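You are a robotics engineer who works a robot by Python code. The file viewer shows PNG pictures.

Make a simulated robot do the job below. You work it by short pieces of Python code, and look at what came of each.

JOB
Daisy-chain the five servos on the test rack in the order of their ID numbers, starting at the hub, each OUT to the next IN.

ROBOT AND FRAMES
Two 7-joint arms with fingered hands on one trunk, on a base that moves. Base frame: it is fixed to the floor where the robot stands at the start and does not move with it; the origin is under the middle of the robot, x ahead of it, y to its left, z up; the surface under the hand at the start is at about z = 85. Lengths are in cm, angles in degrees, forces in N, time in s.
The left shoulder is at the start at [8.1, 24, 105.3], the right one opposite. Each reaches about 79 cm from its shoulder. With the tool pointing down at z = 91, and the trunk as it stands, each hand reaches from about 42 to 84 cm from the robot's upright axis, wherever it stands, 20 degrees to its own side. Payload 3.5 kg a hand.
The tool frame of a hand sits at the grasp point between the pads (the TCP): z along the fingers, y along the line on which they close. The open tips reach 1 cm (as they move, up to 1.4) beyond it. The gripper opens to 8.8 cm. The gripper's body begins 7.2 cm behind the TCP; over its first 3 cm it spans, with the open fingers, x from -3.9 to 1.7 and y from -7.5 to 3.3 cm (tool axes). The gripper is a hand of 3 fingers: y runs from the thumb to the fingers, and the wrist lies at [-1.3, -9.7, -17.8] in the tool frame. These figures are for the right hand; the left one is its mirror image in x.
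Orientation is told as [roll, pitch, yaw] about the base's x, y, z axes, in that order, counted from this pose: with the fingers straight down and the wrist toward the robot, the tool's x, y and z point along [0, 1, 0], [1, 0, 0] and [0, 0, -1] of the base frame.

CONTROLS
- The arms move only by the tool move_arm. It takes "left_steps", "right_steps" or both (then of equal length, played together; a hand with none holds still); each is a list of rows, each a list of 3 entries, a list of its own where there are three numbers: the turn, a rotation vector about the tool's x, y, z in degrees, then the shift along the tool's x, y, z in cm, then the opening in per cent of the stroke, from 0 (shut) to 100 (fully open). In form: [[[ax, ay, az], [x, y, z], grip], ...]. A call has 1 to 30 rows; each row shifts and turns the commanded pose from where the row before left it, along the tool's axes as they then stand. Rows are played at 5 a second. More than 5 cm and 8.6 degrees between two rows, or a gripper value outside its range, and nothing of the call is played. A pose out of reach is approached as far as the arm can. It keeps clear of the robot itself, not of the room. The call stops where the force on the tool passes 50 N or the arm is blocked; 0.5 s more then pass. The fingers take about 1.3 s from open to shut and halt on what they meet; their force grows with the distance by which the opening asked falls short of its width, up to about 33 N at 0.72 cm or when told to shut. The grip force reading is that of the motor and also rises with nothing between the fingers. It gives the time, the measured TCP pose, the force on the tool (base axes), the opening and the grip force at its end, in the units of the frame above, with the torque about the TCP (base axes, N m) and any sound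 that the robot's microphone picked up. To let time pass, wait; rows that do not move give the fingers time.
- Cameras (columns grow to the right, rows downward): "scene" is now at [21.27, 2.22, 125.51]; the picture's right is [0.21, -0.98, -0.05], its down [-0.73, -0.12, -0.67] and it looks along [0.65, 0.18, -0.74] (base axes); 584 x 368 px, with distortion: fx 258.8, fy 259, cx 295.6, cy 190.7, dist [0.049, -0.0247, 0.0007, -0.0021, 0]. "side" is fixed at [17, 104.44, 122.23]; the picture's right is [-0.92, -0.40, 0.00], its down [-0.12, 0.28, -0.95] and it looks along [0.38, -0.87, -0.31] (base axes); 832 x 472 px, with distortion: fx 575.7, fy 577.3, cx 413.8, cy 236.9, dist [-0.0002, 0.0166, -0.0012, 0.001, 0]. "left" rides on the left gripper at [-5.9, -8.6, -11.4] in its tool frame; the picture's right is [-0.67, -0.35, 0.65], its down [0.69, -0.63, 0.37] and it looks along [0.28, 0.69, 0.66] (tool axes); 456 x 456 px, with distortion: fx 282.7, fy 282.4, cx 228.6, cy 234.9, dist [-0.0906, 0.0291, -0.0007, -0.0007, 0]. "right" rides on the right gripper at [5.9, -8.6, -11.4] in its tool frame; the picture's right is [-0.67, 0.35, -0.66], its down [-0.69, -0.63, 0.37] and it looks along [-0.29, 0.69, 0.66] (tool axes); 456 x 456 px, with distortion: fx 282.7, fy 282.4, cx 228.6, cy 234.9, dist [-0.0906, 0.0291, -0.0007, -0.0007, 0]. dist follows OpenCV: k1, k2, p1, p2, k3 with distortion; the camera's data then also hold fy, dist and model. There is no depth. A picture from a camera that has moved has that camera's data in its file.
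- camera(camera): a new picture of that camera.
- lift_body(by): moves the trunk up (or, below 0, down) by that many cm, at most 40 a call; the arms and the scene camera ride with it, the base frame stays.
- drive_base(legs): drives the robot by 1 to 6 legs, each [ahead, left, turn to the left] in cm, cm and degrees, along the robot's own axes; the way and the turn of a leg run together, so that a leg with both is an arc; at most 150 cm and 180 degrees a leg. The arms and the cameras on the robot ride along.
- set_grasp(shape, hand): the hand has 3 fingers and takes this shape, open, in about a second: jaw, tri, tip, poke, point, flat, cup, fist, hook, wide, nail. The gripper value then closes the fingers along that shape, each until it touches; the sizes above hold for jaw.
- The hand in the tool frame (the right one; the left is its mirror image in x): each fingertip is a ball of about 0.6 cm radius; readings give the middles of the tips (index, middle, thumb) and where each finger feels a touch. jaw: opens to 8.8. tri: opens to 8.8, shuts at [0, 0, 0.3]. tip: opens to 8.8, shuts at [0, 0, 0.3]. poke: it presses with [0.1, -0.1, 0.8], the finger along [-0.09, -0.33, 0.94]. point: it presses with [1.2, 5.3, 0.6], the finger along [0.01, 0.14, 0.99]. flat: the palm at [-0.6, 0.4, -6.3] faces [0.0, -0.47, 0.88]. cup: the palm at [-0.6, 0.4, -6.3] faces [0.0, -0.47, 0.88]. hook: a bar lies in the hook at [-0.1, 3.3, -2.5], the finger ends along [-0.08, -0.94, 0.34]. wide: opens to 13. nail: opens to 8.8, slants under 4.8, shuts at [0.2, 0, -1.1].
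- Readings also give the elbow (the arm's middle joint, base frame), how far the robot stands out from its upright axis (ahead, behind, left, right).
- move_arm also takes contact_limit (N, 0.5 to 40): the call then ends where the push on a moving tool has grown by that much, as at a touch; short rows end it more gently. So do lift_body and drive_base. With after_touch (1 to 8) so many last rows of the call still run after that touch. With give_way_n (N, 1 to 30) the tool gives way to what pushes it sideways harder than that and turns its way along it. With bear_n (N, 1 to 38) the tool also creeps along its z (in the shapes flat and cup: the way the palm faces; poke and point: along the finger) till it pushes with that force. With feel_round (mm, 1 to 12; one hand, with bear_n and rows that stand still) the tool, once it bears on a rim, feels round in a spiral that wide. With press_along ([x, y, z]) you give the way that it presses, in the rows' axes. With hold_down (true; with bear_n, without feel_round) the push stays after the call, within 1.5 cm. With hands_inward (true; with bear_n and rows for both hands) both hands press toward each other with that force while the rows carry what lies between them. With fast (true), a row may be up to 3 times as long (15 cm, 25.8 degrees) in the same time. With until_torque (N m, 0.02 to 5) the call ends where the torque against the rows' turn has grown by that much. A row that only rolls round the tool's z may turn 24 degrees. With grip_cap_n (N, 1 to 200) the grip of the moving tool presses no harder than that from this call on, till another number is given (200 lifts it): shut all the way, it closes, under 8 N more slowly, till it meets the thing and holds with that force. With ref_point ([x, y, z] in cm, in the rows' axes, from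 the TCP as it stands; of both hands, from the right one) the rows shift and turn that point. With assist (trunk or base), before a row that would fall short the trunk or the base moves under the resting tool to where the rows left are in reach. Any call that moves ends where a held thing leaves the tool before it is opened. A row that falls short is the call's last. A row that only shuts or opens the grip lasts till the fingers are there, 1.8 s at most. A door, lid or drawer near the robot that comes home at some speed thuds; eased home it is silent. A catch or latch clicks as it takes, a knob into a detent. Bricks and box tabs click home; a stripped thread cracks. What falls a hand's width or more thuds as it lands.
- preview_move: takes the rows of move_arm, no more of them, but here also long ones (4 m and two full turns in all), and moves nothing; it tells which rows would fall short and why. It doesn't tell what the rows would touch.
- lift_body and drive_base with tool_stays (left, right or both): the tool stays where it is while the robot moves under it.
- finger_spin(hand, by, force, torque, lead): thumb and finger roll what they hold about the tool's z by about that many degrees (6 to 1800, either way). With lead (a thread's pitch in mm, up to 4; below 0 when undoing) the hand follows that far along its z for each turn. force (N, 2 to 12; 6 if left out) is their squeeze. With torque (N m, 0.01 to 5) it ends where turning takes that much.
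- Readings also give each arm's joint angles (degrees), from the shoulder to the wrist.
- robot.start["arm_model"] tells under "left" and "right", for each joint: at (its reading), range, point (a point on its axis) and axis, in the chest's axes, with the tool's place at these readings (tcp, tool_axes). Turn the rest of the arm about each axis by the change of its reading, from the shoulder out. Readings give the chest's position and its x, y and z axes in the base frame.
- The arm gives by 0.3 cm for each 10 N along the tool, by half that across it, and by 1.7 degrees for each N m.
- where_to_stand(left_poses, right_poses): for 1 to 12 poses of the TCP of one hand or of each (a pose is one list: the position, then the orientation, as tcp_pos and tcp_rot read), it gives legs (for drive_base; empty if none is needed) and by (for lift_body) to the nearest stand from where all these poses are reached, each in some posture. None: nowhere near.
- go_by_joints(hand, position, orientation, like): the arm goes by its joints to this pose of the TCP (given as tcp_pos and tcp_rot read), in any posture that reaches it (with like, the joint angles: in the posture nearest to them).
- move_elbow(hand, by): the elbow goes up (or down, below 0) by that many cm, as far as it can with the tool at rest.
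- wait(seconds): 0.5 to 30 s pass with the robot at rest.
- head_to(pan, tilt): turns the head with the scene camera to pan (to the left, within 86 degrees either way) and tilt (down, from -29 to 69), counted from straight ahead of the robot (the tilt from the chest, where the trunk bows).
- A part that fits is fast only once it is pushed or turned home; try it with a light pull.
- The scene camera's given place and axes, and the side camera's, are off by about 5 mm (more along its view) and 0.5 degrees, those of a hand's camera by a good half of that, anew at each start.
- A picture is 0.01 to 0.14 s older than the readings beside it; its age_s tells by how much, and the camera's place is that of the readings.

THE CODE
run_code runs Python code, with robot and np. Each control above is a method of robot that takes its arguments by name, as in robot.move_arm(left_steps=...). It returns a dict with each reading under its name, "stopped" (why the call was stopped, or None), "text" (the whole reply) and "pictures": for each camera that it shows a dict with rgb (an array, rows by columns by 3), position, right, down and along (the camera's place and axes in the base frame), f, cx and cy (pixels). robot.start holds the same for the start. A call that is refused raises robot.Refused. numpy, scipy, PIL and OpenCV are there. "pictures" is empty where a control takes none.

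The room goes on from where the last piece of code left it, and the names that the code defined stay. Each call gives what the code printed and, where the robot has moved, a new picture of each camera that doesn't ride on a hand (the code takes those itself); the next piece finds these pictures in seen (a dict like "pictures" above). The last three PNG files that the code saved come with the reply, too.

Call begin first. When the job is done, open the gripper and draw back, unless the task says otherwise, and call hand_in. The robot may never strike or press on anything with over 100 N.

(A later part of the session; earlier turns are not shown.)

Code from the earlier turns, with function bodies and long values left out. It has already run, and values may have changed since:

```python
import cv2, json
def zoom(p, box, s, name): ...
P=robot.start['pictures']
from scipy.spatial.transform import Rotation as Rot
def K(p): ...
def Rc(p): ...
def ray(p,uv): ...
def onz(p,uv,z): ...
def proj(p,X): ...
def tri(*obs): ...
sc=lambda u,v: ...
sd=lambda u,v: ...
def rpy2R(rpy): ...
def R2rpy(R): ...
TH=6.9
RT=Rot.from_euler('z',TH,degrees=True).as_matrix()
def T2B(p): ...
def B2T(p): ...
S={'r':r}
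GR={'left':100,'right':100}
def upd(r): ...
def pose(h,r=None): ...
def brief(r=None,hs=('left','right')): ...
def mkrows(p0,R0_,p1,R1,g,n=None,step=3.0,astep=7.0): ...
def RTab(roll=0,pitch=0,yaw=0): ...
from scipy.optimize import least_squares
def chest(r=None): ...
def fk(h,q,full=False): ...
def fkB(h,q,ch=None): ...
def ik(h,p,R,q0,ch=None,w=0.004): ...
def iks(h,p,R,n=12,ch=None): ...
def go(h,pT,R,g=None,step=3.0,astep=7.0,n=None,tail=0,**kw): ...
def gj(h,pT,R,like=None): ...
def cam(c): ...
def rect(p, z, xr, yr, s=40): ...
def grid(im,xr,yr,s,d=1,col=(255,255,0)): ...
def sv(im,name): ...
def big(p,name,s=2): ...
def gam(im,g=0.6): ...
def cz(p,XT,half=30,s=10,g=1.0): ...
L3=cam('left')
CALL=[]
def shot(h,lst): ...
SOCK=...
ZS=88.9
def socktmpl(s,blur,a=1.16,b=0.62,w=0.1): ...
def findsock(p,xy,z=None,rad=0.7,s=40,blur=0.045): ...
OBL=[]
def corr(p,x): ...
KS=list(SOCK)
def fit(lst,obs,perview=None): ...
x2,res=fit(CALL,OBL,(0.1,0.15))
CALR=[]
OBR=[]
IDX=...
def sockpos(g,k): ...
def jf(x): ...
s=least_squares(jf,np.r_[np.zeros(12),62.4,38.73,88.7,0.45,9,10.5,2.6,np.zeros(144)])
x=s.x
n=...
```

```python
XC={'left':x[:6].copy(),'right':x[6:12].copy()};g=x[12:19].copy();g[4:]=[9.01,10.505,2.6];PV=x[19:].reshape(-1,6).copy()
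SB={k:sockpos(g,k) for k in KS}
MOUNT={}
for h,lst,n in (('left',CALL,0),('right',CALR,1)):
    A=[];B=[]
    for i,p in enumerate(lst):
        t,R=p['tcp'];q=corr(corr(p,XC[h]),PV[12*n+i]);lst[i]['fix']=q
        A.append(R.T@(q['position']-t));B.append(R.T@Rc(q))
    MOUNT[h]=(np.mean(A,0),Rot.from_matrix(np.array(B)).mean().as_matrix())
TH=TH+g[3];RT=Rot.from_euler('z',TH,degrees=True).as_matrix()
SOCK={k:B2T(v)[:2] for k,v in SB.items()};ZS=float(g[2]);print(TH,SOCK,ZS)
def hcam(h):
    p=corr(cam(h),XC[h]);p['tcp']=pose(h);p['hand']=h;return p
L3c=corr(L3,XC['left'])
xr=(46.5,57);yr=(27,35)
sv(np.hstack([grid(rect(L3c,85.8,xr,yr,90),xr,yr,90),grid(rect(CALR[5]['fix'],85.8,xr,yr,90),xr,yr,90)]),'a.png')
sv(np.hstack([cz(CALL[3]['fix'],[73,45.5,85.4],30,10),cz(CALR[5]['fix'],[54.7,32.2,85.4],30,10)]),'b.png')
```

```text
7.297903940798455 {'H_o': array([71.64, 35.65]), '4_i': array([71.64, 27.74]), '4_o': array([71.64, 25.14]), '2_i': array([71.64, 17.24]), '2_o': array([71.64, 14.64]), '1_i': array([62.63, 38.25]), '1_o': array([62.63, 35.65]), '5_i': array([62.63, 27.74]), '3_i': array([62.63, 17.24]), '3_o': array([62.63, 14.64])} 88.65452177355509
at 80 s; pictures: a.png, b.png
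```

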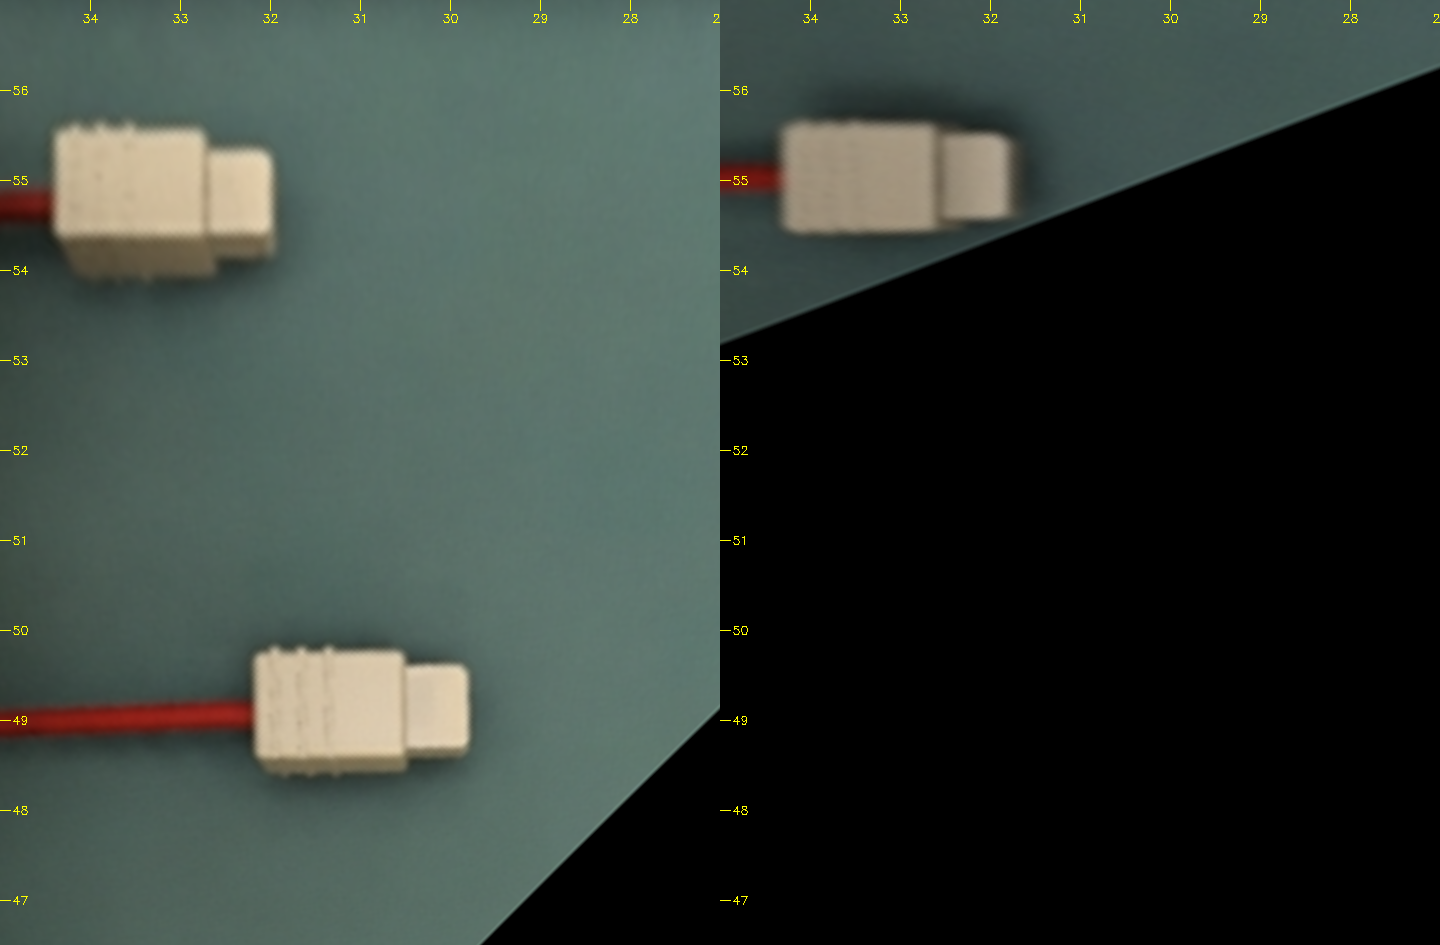

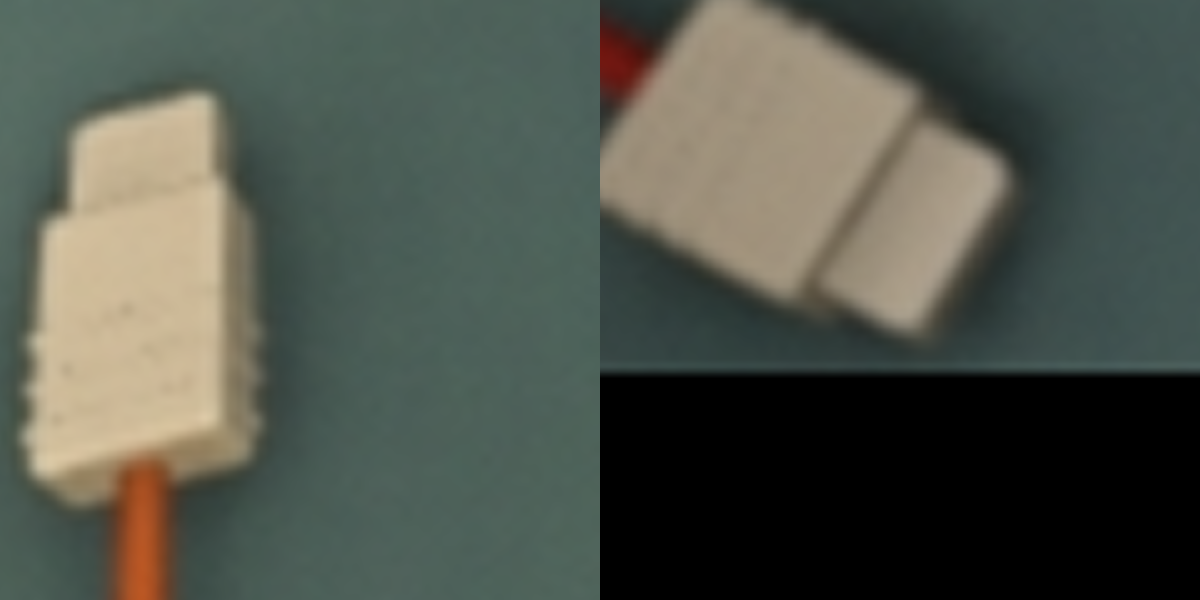

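```python
DIM=np.array([1.7,1.2,0.8,0.72,0.95,0.45])
def boxfaces(x0,x1,w,h):
    F=[]
    for ax,sg in ((0,1),(0,-1),(1,1),(1,-1),(2,1),(2,-1)):
        lo=np.array([x0,-w/2,-h/2]);hi=np.array([x1,w/2,h/2]);o=[a for a in range(3) if a!=ax];c=[]
        for s1,s2 in ((0,0),(0,1),(1,1),(1,0)):
            v=np.zeros(3);v[ax]=hi[ax] if sg>0 else lo[ax];v[o[0]]=(lo,hi)[s1][o[0]];v[o[1]]=(lo,hi)[s2][o[1]];c.append(v)
        n=np.zeros(3);n[ax]=sg;F.append((np.array(c),n))
    return F
def plugpolys(p,t,R,dim=None):
    d=DIM if dim is None else dim
    body=boxfaces(-d[0],0,d[1],d[2]);nose=boxfaces(0,d[3],d[4],d[5]);cl=R.T@(p['position']-t)
    order=[(6+i,f) for i,f in enumerate(nose)]+list(enumerate(body)) if cl[0]<0 else list(enumerate(body))+[(6+i,f) for i,f in enumerate(nose)]
    vis=[(i,c) for i,(c,n) in order if (cl-c[0])@n>0 and i!=7]
    uv=proj(p,np.vstack([c for i,c in vis])@R.T+t).reshape(-1,4,2)
    return [(vis[j][0],uv[j]) for j in range(len(vis))]
def render(p,t,R,box,dim=None,ss=8,blur=0.7):
    u0,v0,W,H=box;lab=np.zeros((H*ss,W*ss),np.uint8);ids=[]
    for i,uv in plugpolys(p,t,R,dim):
        cv2.fillConvexPoly(lab,np.round(((uv-[u0,v0]+.5)*ss-.5)*16).astype(np.int32),i+1,shift=4);ids.append(i)
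    out={}
    for i in ids: out[i]=cv2.GaussianBlur(cv2.resize((lab==i+1).astype(np.float32),(W,H),interpolation=cv2.INTER_AREA),(0,0),blur)
    return out
def pbox(p,t,R,m=7):
    uv=np.vstack([q for i,q in plugpolys(p,t,R)]);H,W=p['rgb'].shape[:2]
    lo=np.maximum(np.floor(uv.min(0)-m),0).astype(int);hi=np.minimum(np.ceil(uv.max(0)+m),[W,H]).astype(int);return lo[0],lo[1],hi[0]-lo[0],hi[1]-lo[1]
def presid(p,t,R,box,dim=None,blur=0.7):
    u0,v0,W,H=box;im=p['rgb'][v0:v0+H,u0:u0+W].astype(float).reshape(-1,3)
    o=render(p,t,R,box,dim,blur=blur);sil=sum(o.values());bg=1-sil
    yy,xx=np.mgrid[0:H,0:W];sh=cv2.GaussianBlur(sil,(0,0),4);gy,gx=np.gradient(sh)
    A=np.stack([a.ravel() for a in list(o.values())+[bg,bg*xx/W,bg*yy/H,bg*sh,bg*gx*8,bg*gy*8]],1)
    w=np.where((im[:,0]>1.7*im[:,2]+15)&(im[:,0]>1.35*im[:,1]),0.0,1.0)
    w=cv2.erode(w.reshape(H,W).astype(np.float32),np.ones((3,3))).ravel()
    A=A*w[:,None];im=im*w[:,None]
    c=np.linalg.solve(A.T@A+1e-3*np.eye(A.shape[1]),A.T@im);return (A@c-im).ravel()
def gn(f,x0,steps,it=8):
    x=np.array(x0,float);steps=np.array(steps,float);r=f(x)
    for k in range(it):
        J=np.stack([(f(x+np.eye(len(x))[i]*steps[i])-f(x-np.eye(len(x))[i]*steps[i]))/2 for i in range(len(x))],1)
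        d=-np.linalg.solve(J.T@J+1e-6*np.eye(len(x)),J.T@r)*steps;best=None
        for a in (2.5,1.5,1,0.4):
            r2=f(x+a*d)
            if best is None or r2@r2<best[0]: best=(r2@r2,a,r2)
        if best[0]>=r@r: break
        x=x+best[1]*d;r=best[2]
    return x,np.sqrt(np.mean(r*r))
def flatR(yaw): return RT@Rot.from_euler('z',yaw,degrees=True).as_matrix()
def overlay(p,t,R,half=25,s=10,g=0.8,dim=None):
    c=proj(p,t-R[:,0]*0.5)[0];im=np.ascontiguousarray(cz(p,B2T(t-R[:,0]*0.5),half,s,g))
    for i,uv in plugpolys(p,t,R,dim): cv2.polylines(im,[np.round(((uv-c)*s+half*s)*16).astype(np.int32)],True,(0,255,255) if i<6 else (255,0,255),1,cv2.LINE_AA,4)
    return im
items=[(L3c,0,0.7),(L3c,1,0.7),(CALR[5]['fix'],0,0.9),(CALL[3]['fix'],2,0.7),(CALL[2]['fix'],0,0.7)]
x0=np.r_[DIM,85.4, 55.0,32.7,-90, 49.2,30.5,-90, 73.9,45.3,0, 0,0]
def tp(x,j,p):
    t=T2B([x[7+3*j],x[8+3*j],x[6]])
    if p is L3c: t=t+[x[16],x[17],0]
    return t,flatR(x[9+3*j])
print(B2T(onz(CALL[3]['fix'],(85,378),85.8)))
x0[13:15]=B2T(onz(CALL[3]['fix'],(85,378),85.8))[:2]
for rep in range(2):
    bx=[pbox(p,*tp(x0,j,p)) for p,j,b in items]
    x0,e=gn(lambda x:np.concatenate([presid(p,*tp(x,j,p),bx[i],x[:6],b) for i,(p,j,b) in enumerate(items)]+[x[16:18]*3000]),x0,[.03]*7+[.03,.03,1.5]*3+[.03]*2)
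print(x0,e)
sv(np.hstack([overlay(p,*tp(x0,j,p),half=35,s=5,dim=x0[:6]) for p,j,b in items]),'a.png')
```

```text
[73.55 46.34 85.8 ]
[  1.68   1.19   0.73   0.71   0.94   0.4   85.35  55.02  32.67 -89.66  49.19  30.45 -89.26  73.93  46.46  -2.94   0.02   0.06] 6.7487636522591385
at 80 s; pictures: a.png
```

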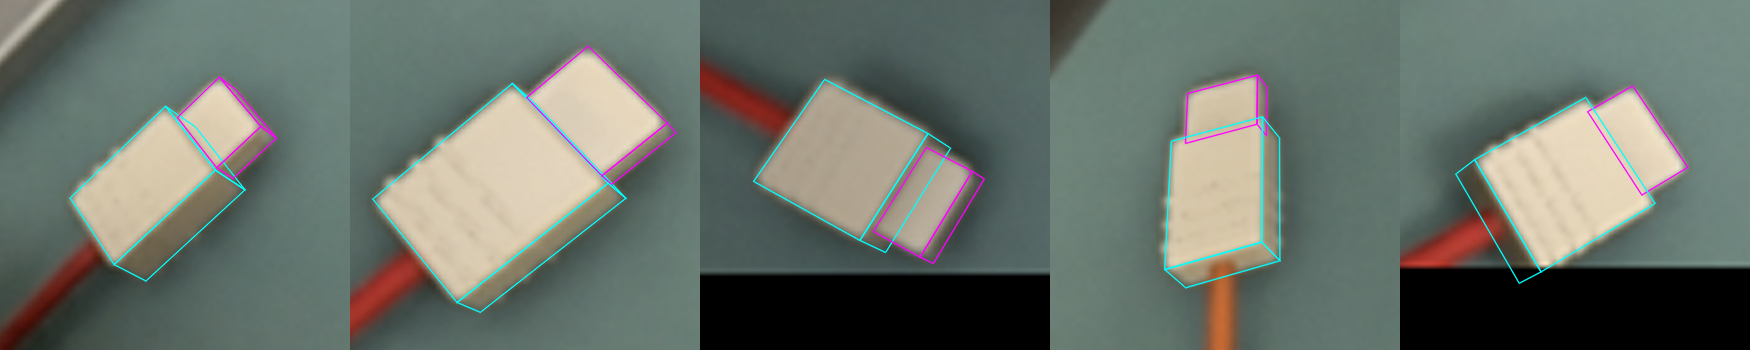

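```python
DIM=np.array([1.69,1.19,0.74,0.71,0.94,0.41]);ZT=84.98
def grip(h,g,n=1,**kw):
    GR[h]=g;return upd(robot.move_arm(**{h+'_steps':[[[0,0,0],[0,0,0],float(g)]]*n},**kw))
r=go('left',[55,36,100],RTab(-45));
r=go('right',[54,26,100],RTab(45));brief()
for g_ in (40,25,14,5,0):
    grip('left',g_,3);r=grip('right',g_,3);print(g_,r['left_opening'],r['left_fingertips'],r['left_gripper_force'],r['right_opening'],r['right_fingertips'],r['right_gripper_force'])
grip('left',14,3);r=grip('right',14,3)
pl=hcam('left');pr=hcam('right')
def marktips(p,s=2):
    im=np.ascontiguousarray(gam(cv2.resize(p['rgb'],None,fx=s,fy=s,interpolation=cv2.INTER_CUBIC),0.7))
    for h in ('left','right'):
        t,R=pose(h)
        for f in S['r'][h+'_fingertips']:
            X=t+R@f;d=(X-p['position'])@p['along']
            if d>1:
                uv=proj(p,X)[0]*s+(s-1)/2;cv2.circle(im,tuple(int(a) for a in np.round(uv)),int(0.6*p['f']/d*s),(255,255,0),1)
    return im
sv(marktips(pl),'a.png');sv(marktips(pr),'b.png')
```

```text
left T [55.09 36.11 99.88] rpyT [-45.1   0.    0.1] F [ 1.85  0.27 -0.2 ] op 2.82 gf 0.0 q [ 91  81 -65 126  82 -47 110] elb [ 31.47  74.76 111.83]
right T [ 54.14  26.08 100.23] rpyT [44.7  0.1  0.3] F [ 0.02 -0.61  0.7 ] op 2.54 gf 0.0 q [102  68 -72 125  74 -55 129] elb [ 36.53 -15.43 112.71]
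  > right joints allow a turn about the tool's z of: [90.0, -360.0]
40 3.6 [[0.02, 2.39, 0.31], [0.8, -0.28, -4.02], [0.03, -2.45, 0.23]] 0.1 3.42 [[0.01, 2.41, 0.44], [-0.72, -0.35, -3.98], [0.0, -2.33, 0.21]] 0.2
25 2.17 [[-0.04, 1.69, 0.28], [0.8, -0.28, -4.02], [-0.01, -1.86, 0.28]] 0.1 1.91 [[-0.05, 1.58, 0.33], [-0.72, -0.35, -3.98], [0.02, -1.64, 0.29]] 0.0
14 1.01 [[0.0, 1.21, 0.3], [0.7, -0.32, -3.9], [-0.02, -1.25, 0.31]] 0.1 1.21 [[0.02, 1.12, 0.31], [-0.72, -0.35, -3.98], [-0.1, -1.24, 0.24]] 0.0
5 0.32 [[-0.05, 0.81, 0.42], [0.75, -0.38, -4.04], [0.0, -0.71, 0.29]] 0.1 0.39 [[0.1, 0.9, 0.42], [-0.72, -0.35, -3.98], [0.01, -0.95, 0.2]] 0.0
0 0.0 [[-0.41, -0.91, -0.26], [0.82, -0.25, -4.1], [0.53, 0.62, -0.08]] 33.0 0.07 [[0.79, -2.3, -1.31], [-0.74, -0.01, -4.27], [-0.26, 1.39, -0.78]] 33.3
at 101 s; pictures: scene, side, a.png, b.png
```

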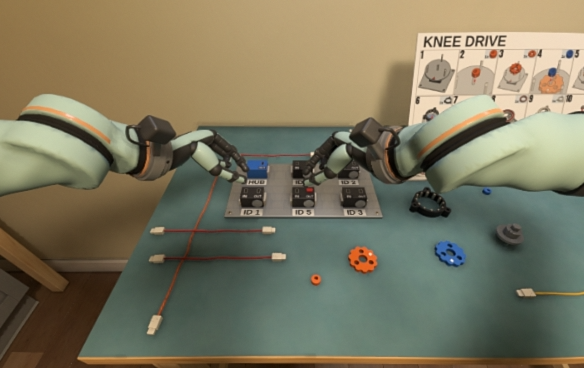

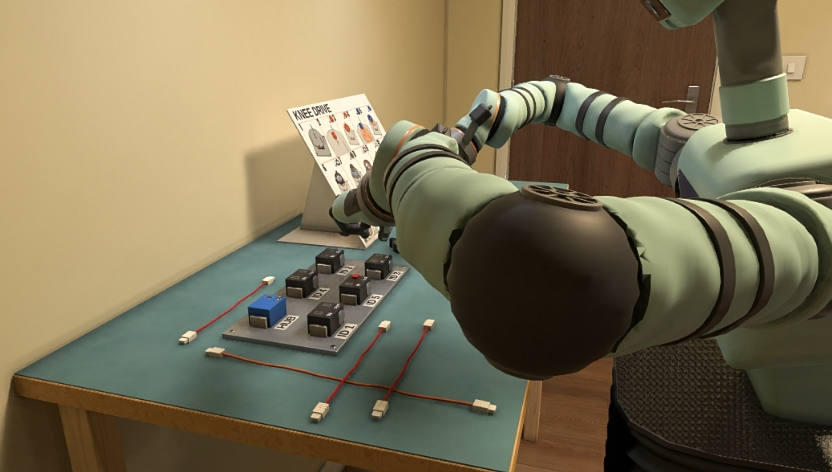

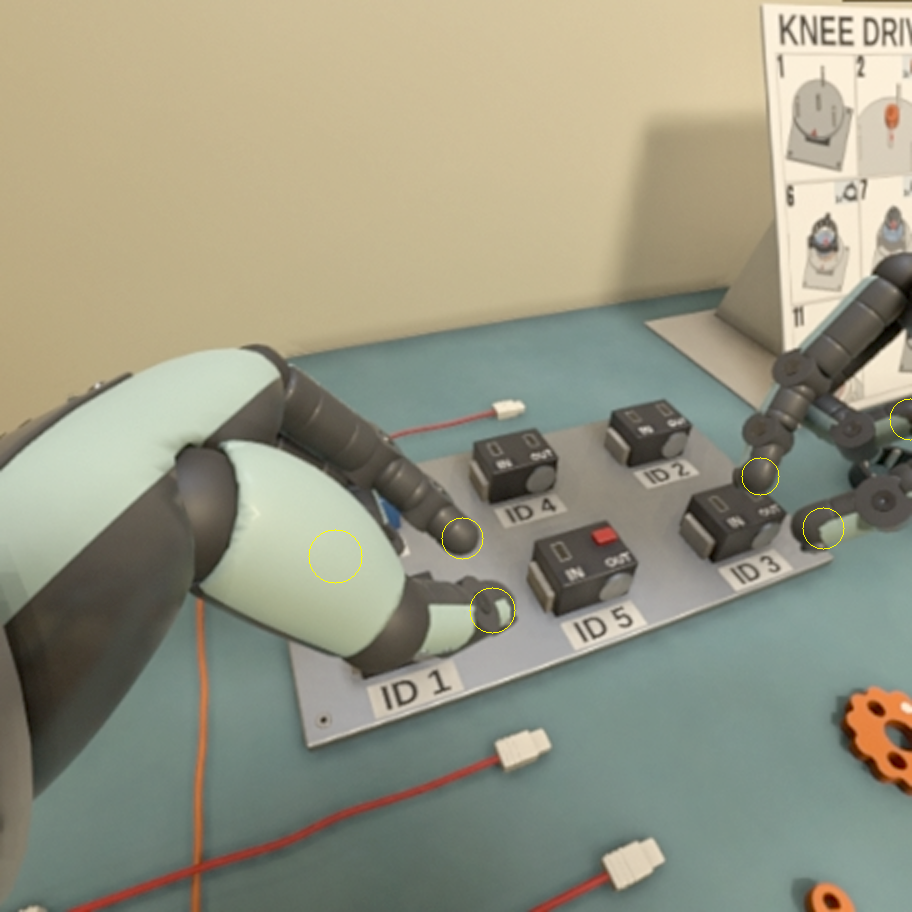

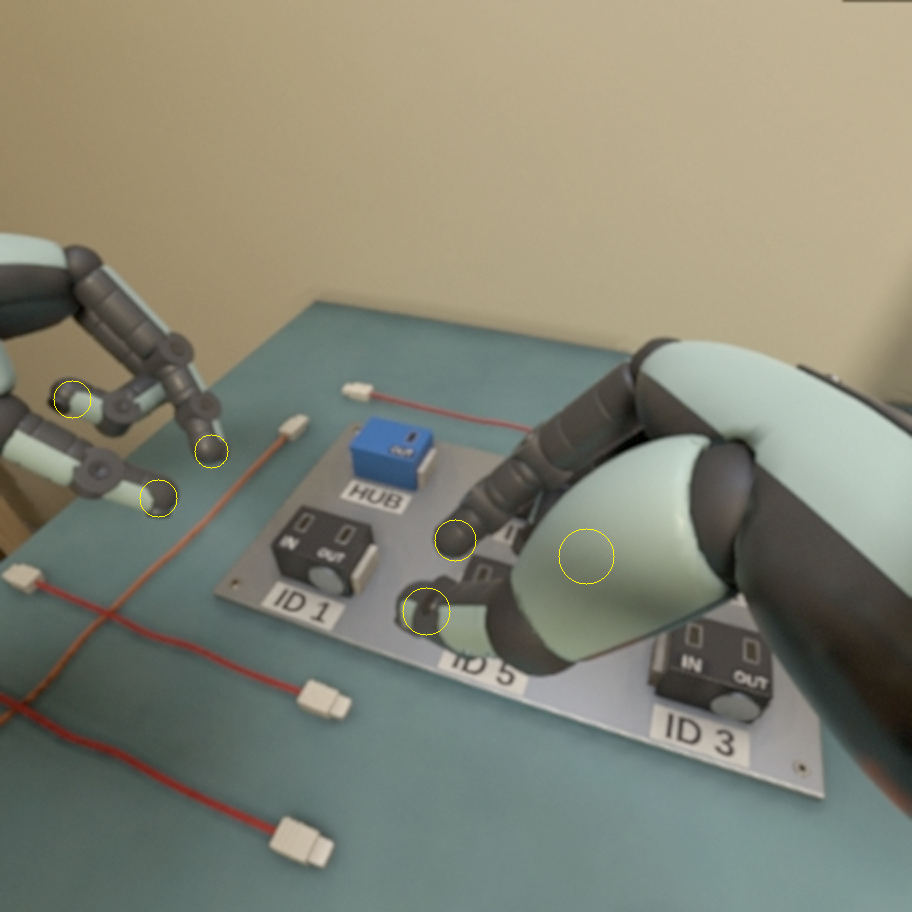

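```python
def tcp_from_cam(p,h):
    mp,mR=MOUNT[h];R=Rc(p)@mR.T;return p['position']-R@mp,R
def fitflat(p,XY,yaw,z=None,show=None):
    z=z or ZT+DIM[2]/2;b=0.9 if p.get('hand')=='right' else 0.7
    tp=lambda x:(T2B([x[0],x[1],z]),flatR(x[2]));x=np.array([XY[0],XY[1],yaw],float)
    # coarse: centre of the white blob near the guess
    xr=(x[0]-3,x[0]+3);yr=(x[1]-3,x[1]+3);im=rect(p,z+.1,xr,yr,20).astype(float)
    m=((im[...,0]>im[...,1]*0.98)&(im[...,0]<im[...,1]*1.3)&(im[...,1]>90)&(im[...,2]>0.55*im[...,0])&(im[...,2]<0.92*im[...,0])).astype(np.uint8)
    m=cv2.morphologyEx(m,cv2.MORPH_OPEN,np.ones((7,7)));n,lab,st,ce=cv2.connectedComponentsWithStats(m)
    c=[(np.linalg.norm(ce[i]-60),i) for i in range(1,n) if 500<st[i,4]<3500]
    if c:
        i=min(c)[1];x[:2]=np.array([xr[1]-ce[i][1]/20,yr[1]-ce[i][0]/20])+0.55*np.array([np.cos(np.radians(yaw)),np.sin(np.radians(yaw))])
    for rep in range(2):
        bx=pbox(p,*tp(x));x,e=gn(lambda x:presid(p,*tp(x),bx,None,b),x,[.03,.03,1.5])
    if show is not None: show.append(overlay(p,*tp(x),half=30,s=6))
    return x,round(e,1)
grip('left',28);grip('right',28)
go('right',[52,20,102],RTab(20))
go('left',[54,52,94],RTab(0));upd(robot.wait(seconds=0.5));p=hcam('left');sh=[]
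go('left',[54,57,91],RTab(0));upd(robot.wait(seconds=0.5));p2=hcam('left')
big(p2,'a.png')
for q in (p,p2):
    print(fitflat(q,[55,53.5],90,show=sh))
print(fitflat(p2,[49,51.5],90,show=sh))
sv(np.hstack(sh),'b.png');brief()
```

```text
(array([54.92, 54.81, 91.03]), np.float64(9.1))
(array([55.08, 54.99, 91.  ]), np.float64(4.6))
(array([49.03, 52.75, 91.64]), np.float64(5.8))
left T [54.02 56.96 91.  ] rpyT [ 0.1 -0.2 -0.2] F [-0.34 -0.26  0.8 ] op 2.65 gf 0.0 q [ 90  97 -74 127  86 -69  82] elb [ 24.07  78.27 113.45]
right T [ 52.2   20.14 102.01] rpyT [20.2 -0.2 -0.2] F [-0.6   0.08 -0.1 ] op 2.5 gf 0.1 q [118  72 -78 127  99 -77 118] elb [ 34.55 -14.94 118.79]
at 107 s; pictures: scene, side, a.png, b.png
```

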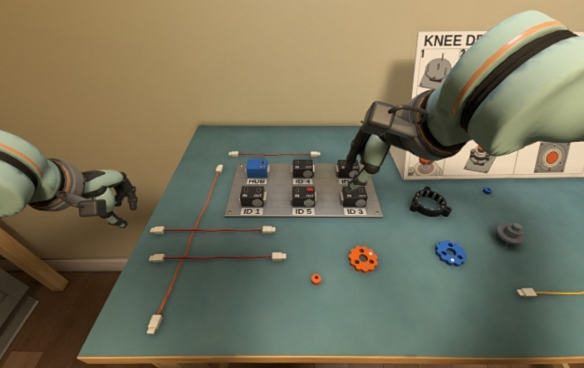

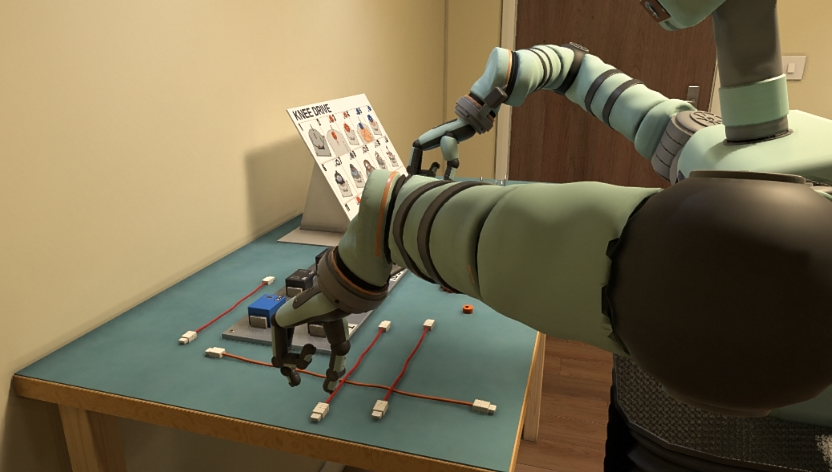

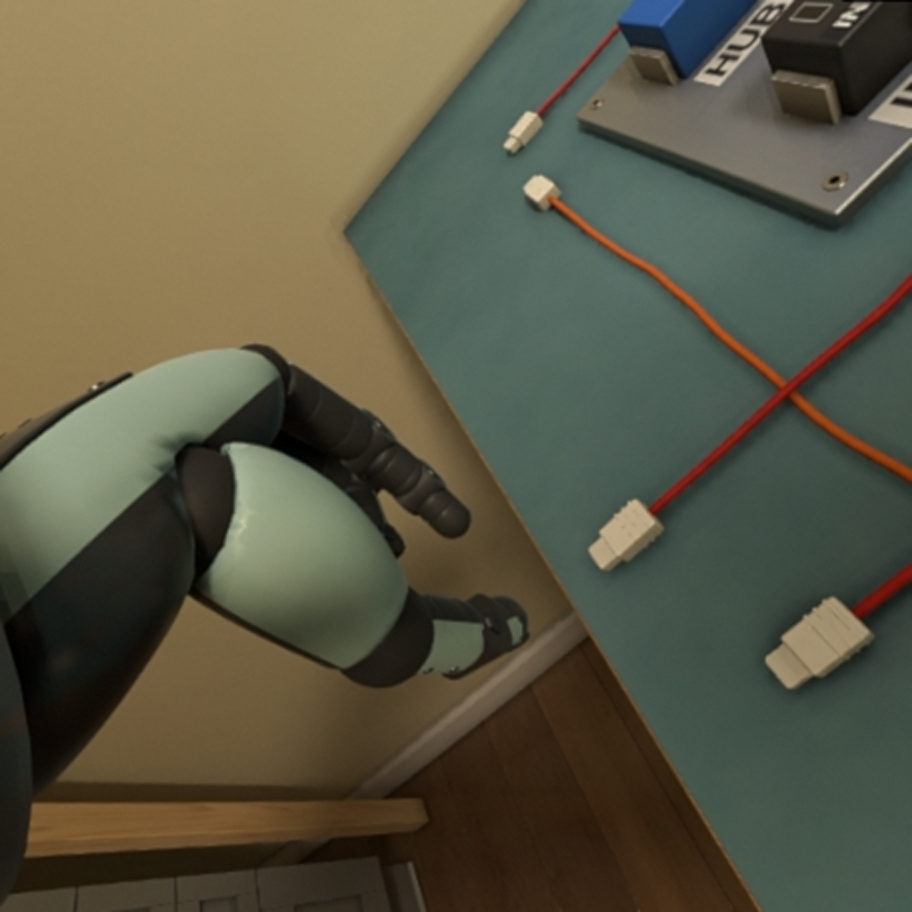

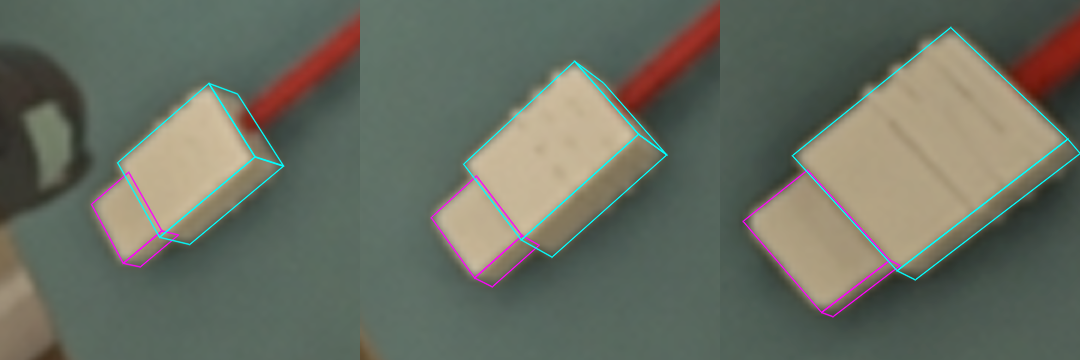

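```python
def pickR(h,yaw,al):
    # plug nose direction yaw (table frame); camera on the low side
    return RTab(al,0,yaw-90) if h=='left' else RTab(-al,0,yaw+90)
def pickP(pl,R,zc,back=1.05):
    n=np.array([np.cos(np.radians(pl[2])),np.sin(np.radians(pl[2])),0]);c=np.array([pl[0],pl[1],zc])-back*n
    return c-B2T(R[:,2])*0.3
def tips(h):
    t,R=pose(h);return np.array([B2T(t+R@f) for f in S['r'][h+'_fingertips']])
pl=[55.0,54.9,91];Rp=pickR('left',pl[2],45)
go('left',pickP(pl,Rp,92),Rp,g=28);brief(hs=['left'])
r=go('left',pickP(pl,Rp,87),Rp);brief(hs=['left'])
p=hcam('left');print(B2T(tcp_from_cam(p,'left')[0]),pickP(pl,Rp,87));print(tips('left'))
big(p,'a.png')
```

```text
left T [54.78 53.69 92.11] rpyT [44.9  0.1  1.2] F [-0.34 -0.26  0.3 ] op 2.65 gf 0.1 q [ 108   66  -93  124   99 -133  115] elb [ 37.16  68.04 114.29]
  > left joints allow a turn about the tool's z of: [130.0, -50.0]
left T [55.04 53.62 87.27] rpyT [45.  -0.1  0.8] F [-0.28  0.14 -0.1 ] op 2.65 gf 0.0 q [ 102   63  -95  123   91 -131  117] elb [ 38.07  68.01 111.37]
  > left joints allow a turn about the tool's z of: [140.0, -50.0]
[55.05 53.84 87.07] [55.02 53.64 87.21]
[[56.9  53.83 86.98]
 [54.79 51.45 90.63]
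 [53.15 53.75 87.06]]
at 110 s; pictures: scene, side, a.png
```

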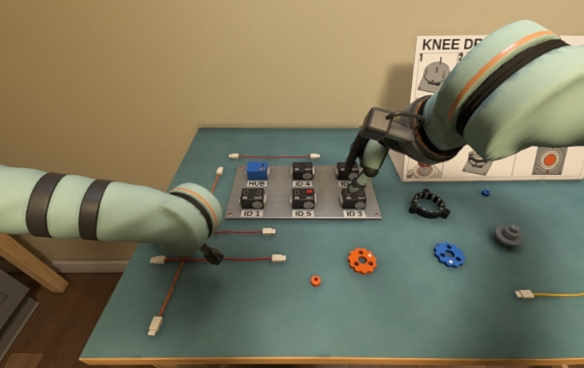

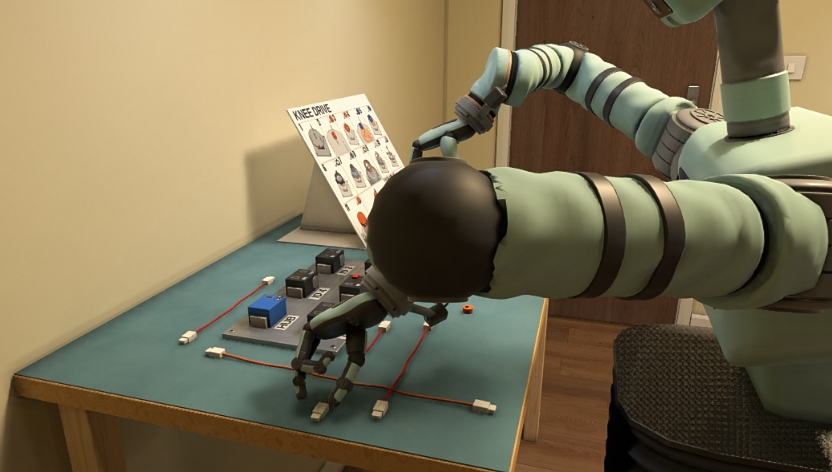

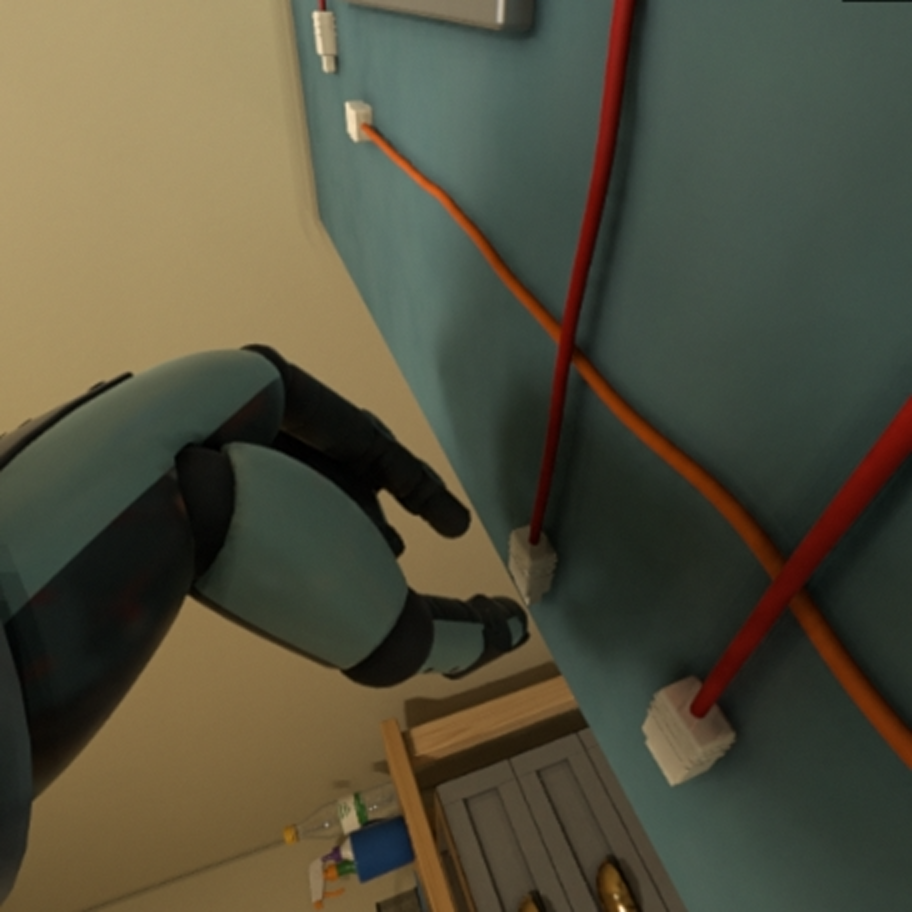

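```python
def rel(h,dT,n=1,g=None,tail=0,**kw):
    if g is None: g=GR[h]
    GR[h]=g;t,R=pose(h);d=R.T@T2B(dT)/n
    return upd(robot.move_arm(**{h+'_steps':[[[0,0,0],[float(a) for a in d],float(g)]]*n+[[[0,0,0],[0,0,0],float(g)]]*tail},**kw))
grip('left',22,2)
r=rel('left',[0,-0.1,-1.0],n=3)
r=rel('left',[0,0,-0.8],n=10,contact_limit=2);brief(hs=['left']);print(tips('left'));print(r['text'][:900])
p=hcam('left');print(B2T(tcp_from_cam(p,'left')[0]))
ps=cam('side')
sv(np.hstack([cz(p,[55,54,85.5],50,6,0.5),cz(ps,[55,54.5,85.5],30,10,0.7)]),'a.png')
```

```text
STOPPED: stopped in row 6 (left hand): the force on the tool changed by as much as was asked; the commanded pose now lies on the row's line, as far along as the tool got
left T [54.95 53.42 86.02] rpyT [44.9  0.   0.9] F [-0.25  0.43  0.5 ] op 1.98 gf 0.1 q [ 100   61  -96  122   90 -130  118] elb [ 38.4   67.4  110.72]
  > left joints allow a turn about the tool's z of: [140.0, -50.0]
  > stopped in row 6 (left hand): the force on the tool changed by as much as was asked; the commanded pose now lies on the row's line, as far along as the tool got
[[56.41 53.66 85.89]
 [54.72 51.14 89.3 ]
 [53.36 53.56 85.91]]
clock: 113.4
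left_tcp_pos: [47.72, 59.97, 86.02]
left_tcp_rot: [44.9, 0.0, 8.2]
left_force: [-0.3, 0.4, 0.5]
left_moment: [-0.01, -0.01, 0.01]
left_opening: 1.98
left_gripper_force: 0.1
left_shape: tip
left_fingertips: [[0.06, 1.46, 0.24], [0.7, -0.27, -3.93], [0.04, -1.59, 0.19]]
left_joint angles: [100.5, 61.3, -95.9, 121.8, 89.9, -130.4, 117.8]
left_elbow: [29.53, 71.73, 110.72]
right_tcp_pos: [49.24, 26.54, 101.99]
right_tcp_rot: [20.3, -0.1, 7.1]
right_force: [0.2, 0.2, 0.0]
right_moment: [0.01, -0.02, 0.01]
right_opening: 2.5
right_gripper_force: 0.1
right_shape: tip
right_fingertips: [[0.02, 1.82, 0.33], [-0.8, -0.25, -3.87], [0.05, -1.8, 0.16]]
right_joint angles: [117.4, 71.4, -78.4, 126.6, 97.7, -76.9, 118.2]
right_elbow: [35.83, -10.79, 118.53]
left joints allow a turn about the tool's z of: [140.0, -50.0]
trunk travel left (down, up): [-14.7, 30.7]
robot x, y, heading: [-1.17
[55.08 53.48 85.91]
at 113 s; pictures: scene, side, a.png
```

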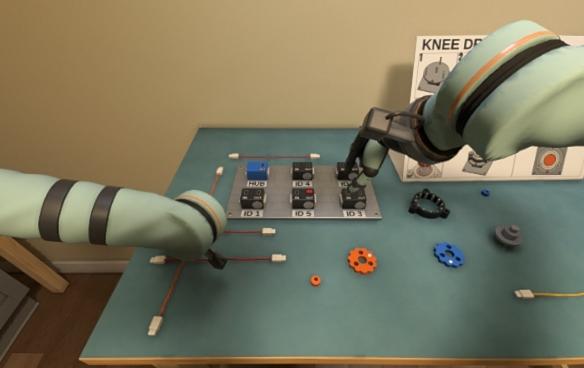

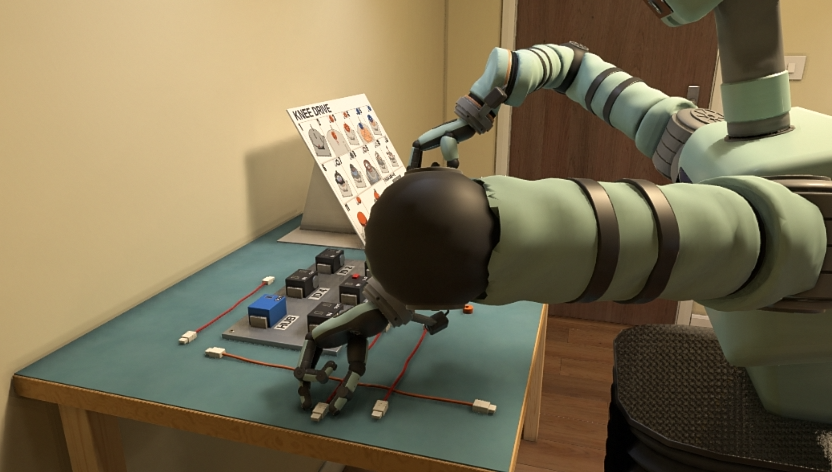

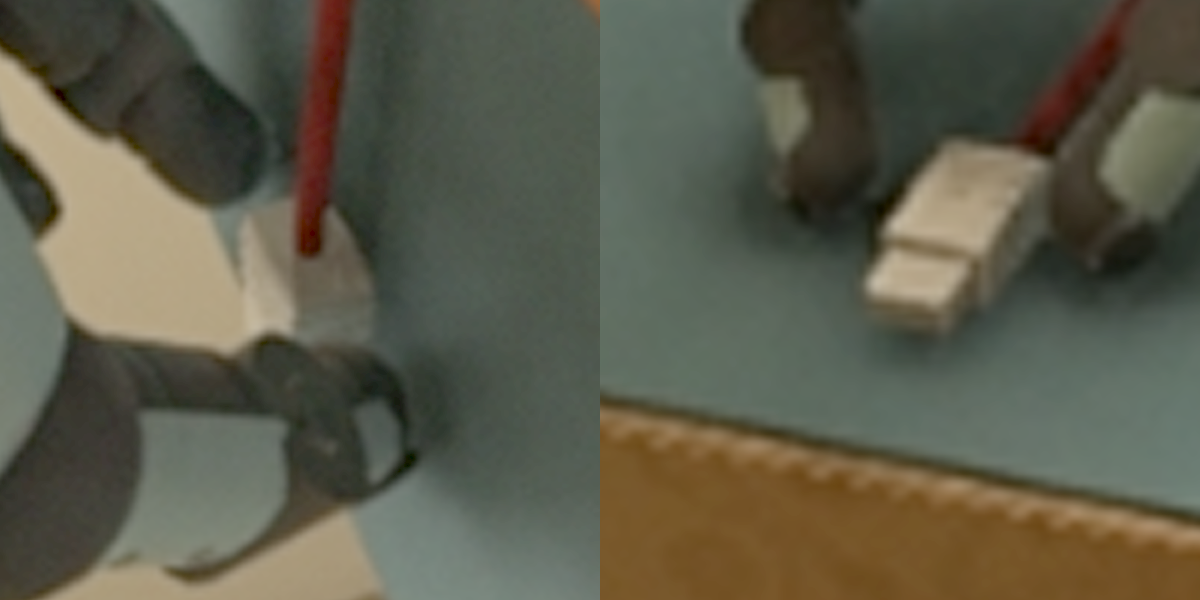

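```python
rel('left',[0,0,5],n=3)
go('left',[55,50,100],RTab(0))
r=upd(robot.set_grasp(shape='nail',hand='left'));GR['left']=100
go('left',[56,33,100],RTab(-45),g=40)
go('right',[55,25,100],RTab(45));
ims=[]
for g_ in (40,25,14,6):
    r=grip('left',g_,4);print(g_,r['left_opening'],r['left_fingertips'],r['left_gripper_force'])
    pr=hcam('right');pl_=hcam('left');t,R=pose('left');c=B2T(t-R[:,2]*1.0)
    ims.append(np.vstack([cz(pr,c,55,4,0.6),cz(pl_,c,55,4,0.6)]))
sv(np.hstack(ims),'a.png');brief()
```

```text
40 3.45 [[-0.1, 2.32, -1.01], [0.83, -0.33, -3.97], [-0.02, -2.42, -1.25]] 0.0
25 2.12 [[-0.13, 1.7, -1.04], [0.68, -0.33, -3.9], [-0.11, -1.66, -1.12]] 0.1
14 1.15 [[-0.14, 1.16, -1.02], [0.74, -0.23, -3.98], [-0.24, -1.27, -1.22]] 0.0
6 0.46 [[-0.31, 0.81, -0.99], [0.7, -0.27, -3.88], [-0.2, -0.9, -1.09]] 0.0
left T [55.98 32.9  99.88] rpyT [-45.3   0.3  -0.1] F [ 0.19 -0.12  0.1 ] op 0.46 gf 0.0 q [ 87  72 -58 124  79 -54 114] elb [ 34.04  72.69 109.28]
right T [55.05 24.97 99.84] rpyT [44.9  0.2  0. ] F [ 1.45  0.32 -0.5 ] op 2.5 gf 0.0 q [100  68 -72 124  73 -53 126] elb [ 36.2  -15.69 112.44]
  > left joints allow a turn about the tool's z of: [30.0, -100.0]
at 126 s; pictures: scene, side, a.png
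```

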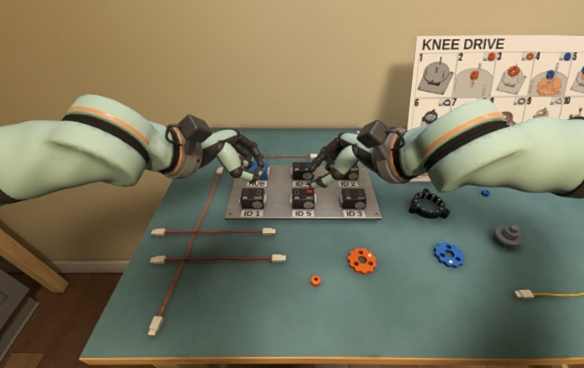

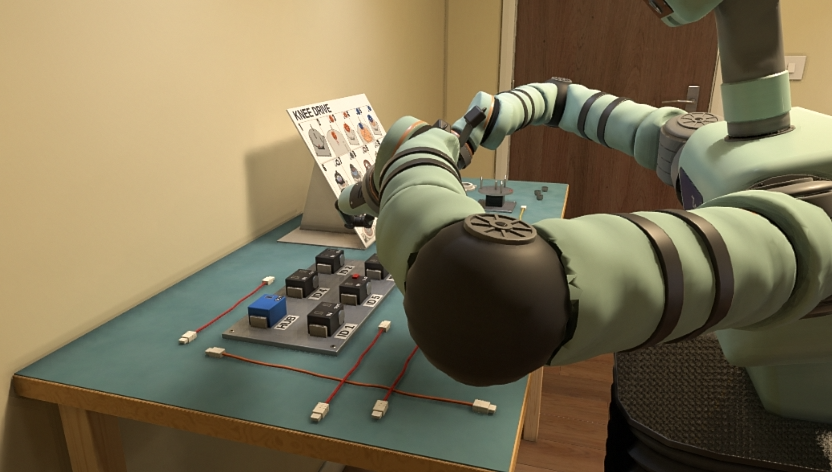

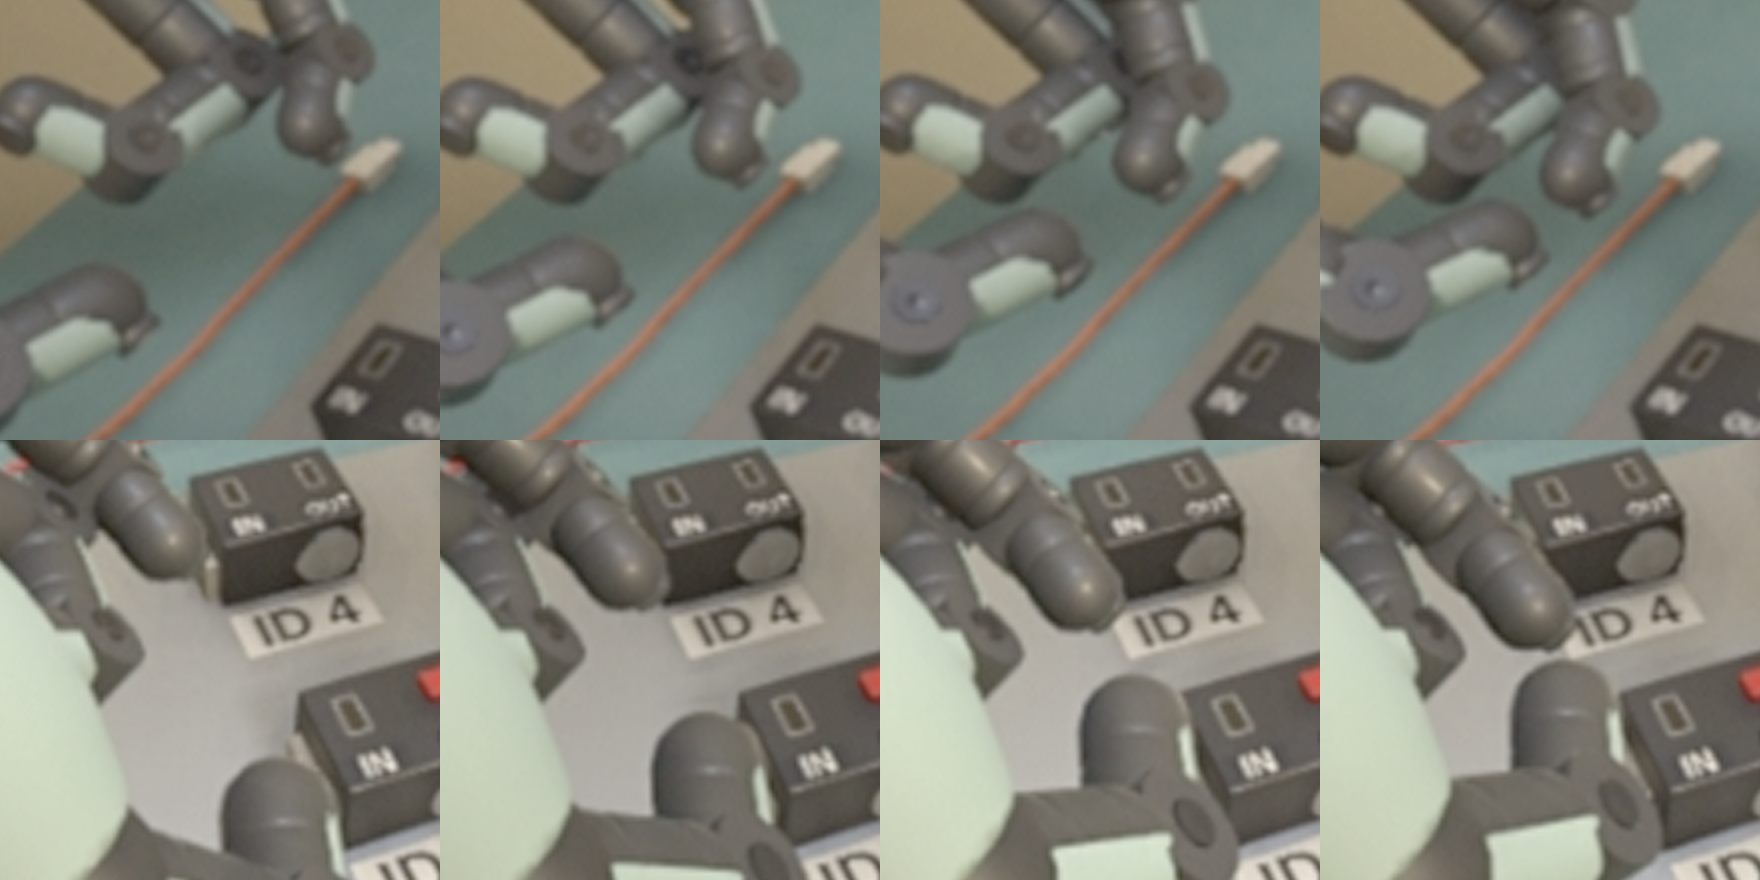

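```python
go('right',[52,15,102],RTab(20))
go('left',[62,54,100],RTab(0),g=24)
def touchtest(h,XY,R,zoff):
    go(h,[XY[0],XY[1],89],R)
    c=np.array([XY[0],XY[1],86.5])-B2T(R[:,2])*zoff
    go(h,c,R)
    r=rel(h,[0,0,-1.2],n=15,contact_limit=2);p=hcam(h);tc,Rc2=tcp_from_cam(p,h)
    print(r['stopped'] is not None,B2T(pose(h)[0])[2],B2T(tc)[2],tips(h)[[0,2],2],r[h+'_force'])
    r=upd(robot.move_arm(**{h+'_steps':[[[0,0,0],[0,0,0],GR[h]]]*6},bear_n=4,press_along=[float(a) for a in R.T@[0,0,-1]]));p=hcam(h);tc,Rc2=tcp_from_cam(p,h)
    print('  bear',B2T(pose(h)[0])[2],B2T(tc)[2],tips(h)[[0,2],2],r[h+'_force'],r[h+'_fingertips']);print([l for l in r['text'].split('\n') if 'touch' in l or 'feel' in l])
    ps=cam('side');im=cz(ps,[XY[0],XY[1],86],30,8,0.6)
    rel(h,[0,0,3],n=2);return im
ims=[touchtest('left',[62,54],RTab(0),-1.1),touchtest('left',[62,54],RTab(35),-1.1)]
sv(np.hstack(ims),'a.png')
```

```text
True 84.61999999999999 84.58607250544075 [85.62 85.72] [-0.6, 1.1, -0.2]
  bear 84.59999999999998 84.59515892685012 [85.63 85.69] [-0.3, 0.8, 3.4] [[-0.29, 1.55, -1.03], [0.7, -0.27, -3.88], [-0.13, -1.71, -1.09]]
['left_touch: [[-0.48, 1.26, -0.52], -, [0.0, -1.44, -0.54]]']
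True 84.92999999999999 84.88725985597662 [85.59 85.75] [0.4, -0.6, 0.0]
  bear 84.88999999999999 84.88330275408585 [85.56 85.76] [-0.3, 0.6, 3.8] [[-0.23, 1.71, -0.98], [0.7, -0.27, -3.88], [-0.1, -1.75, -1.14]]
['left_touch: [[-0.48, 1.4, -0.53], -, [-0.63, -1.42, -0.51]]']
at 143 s; pictures: scene, side, a.png
```

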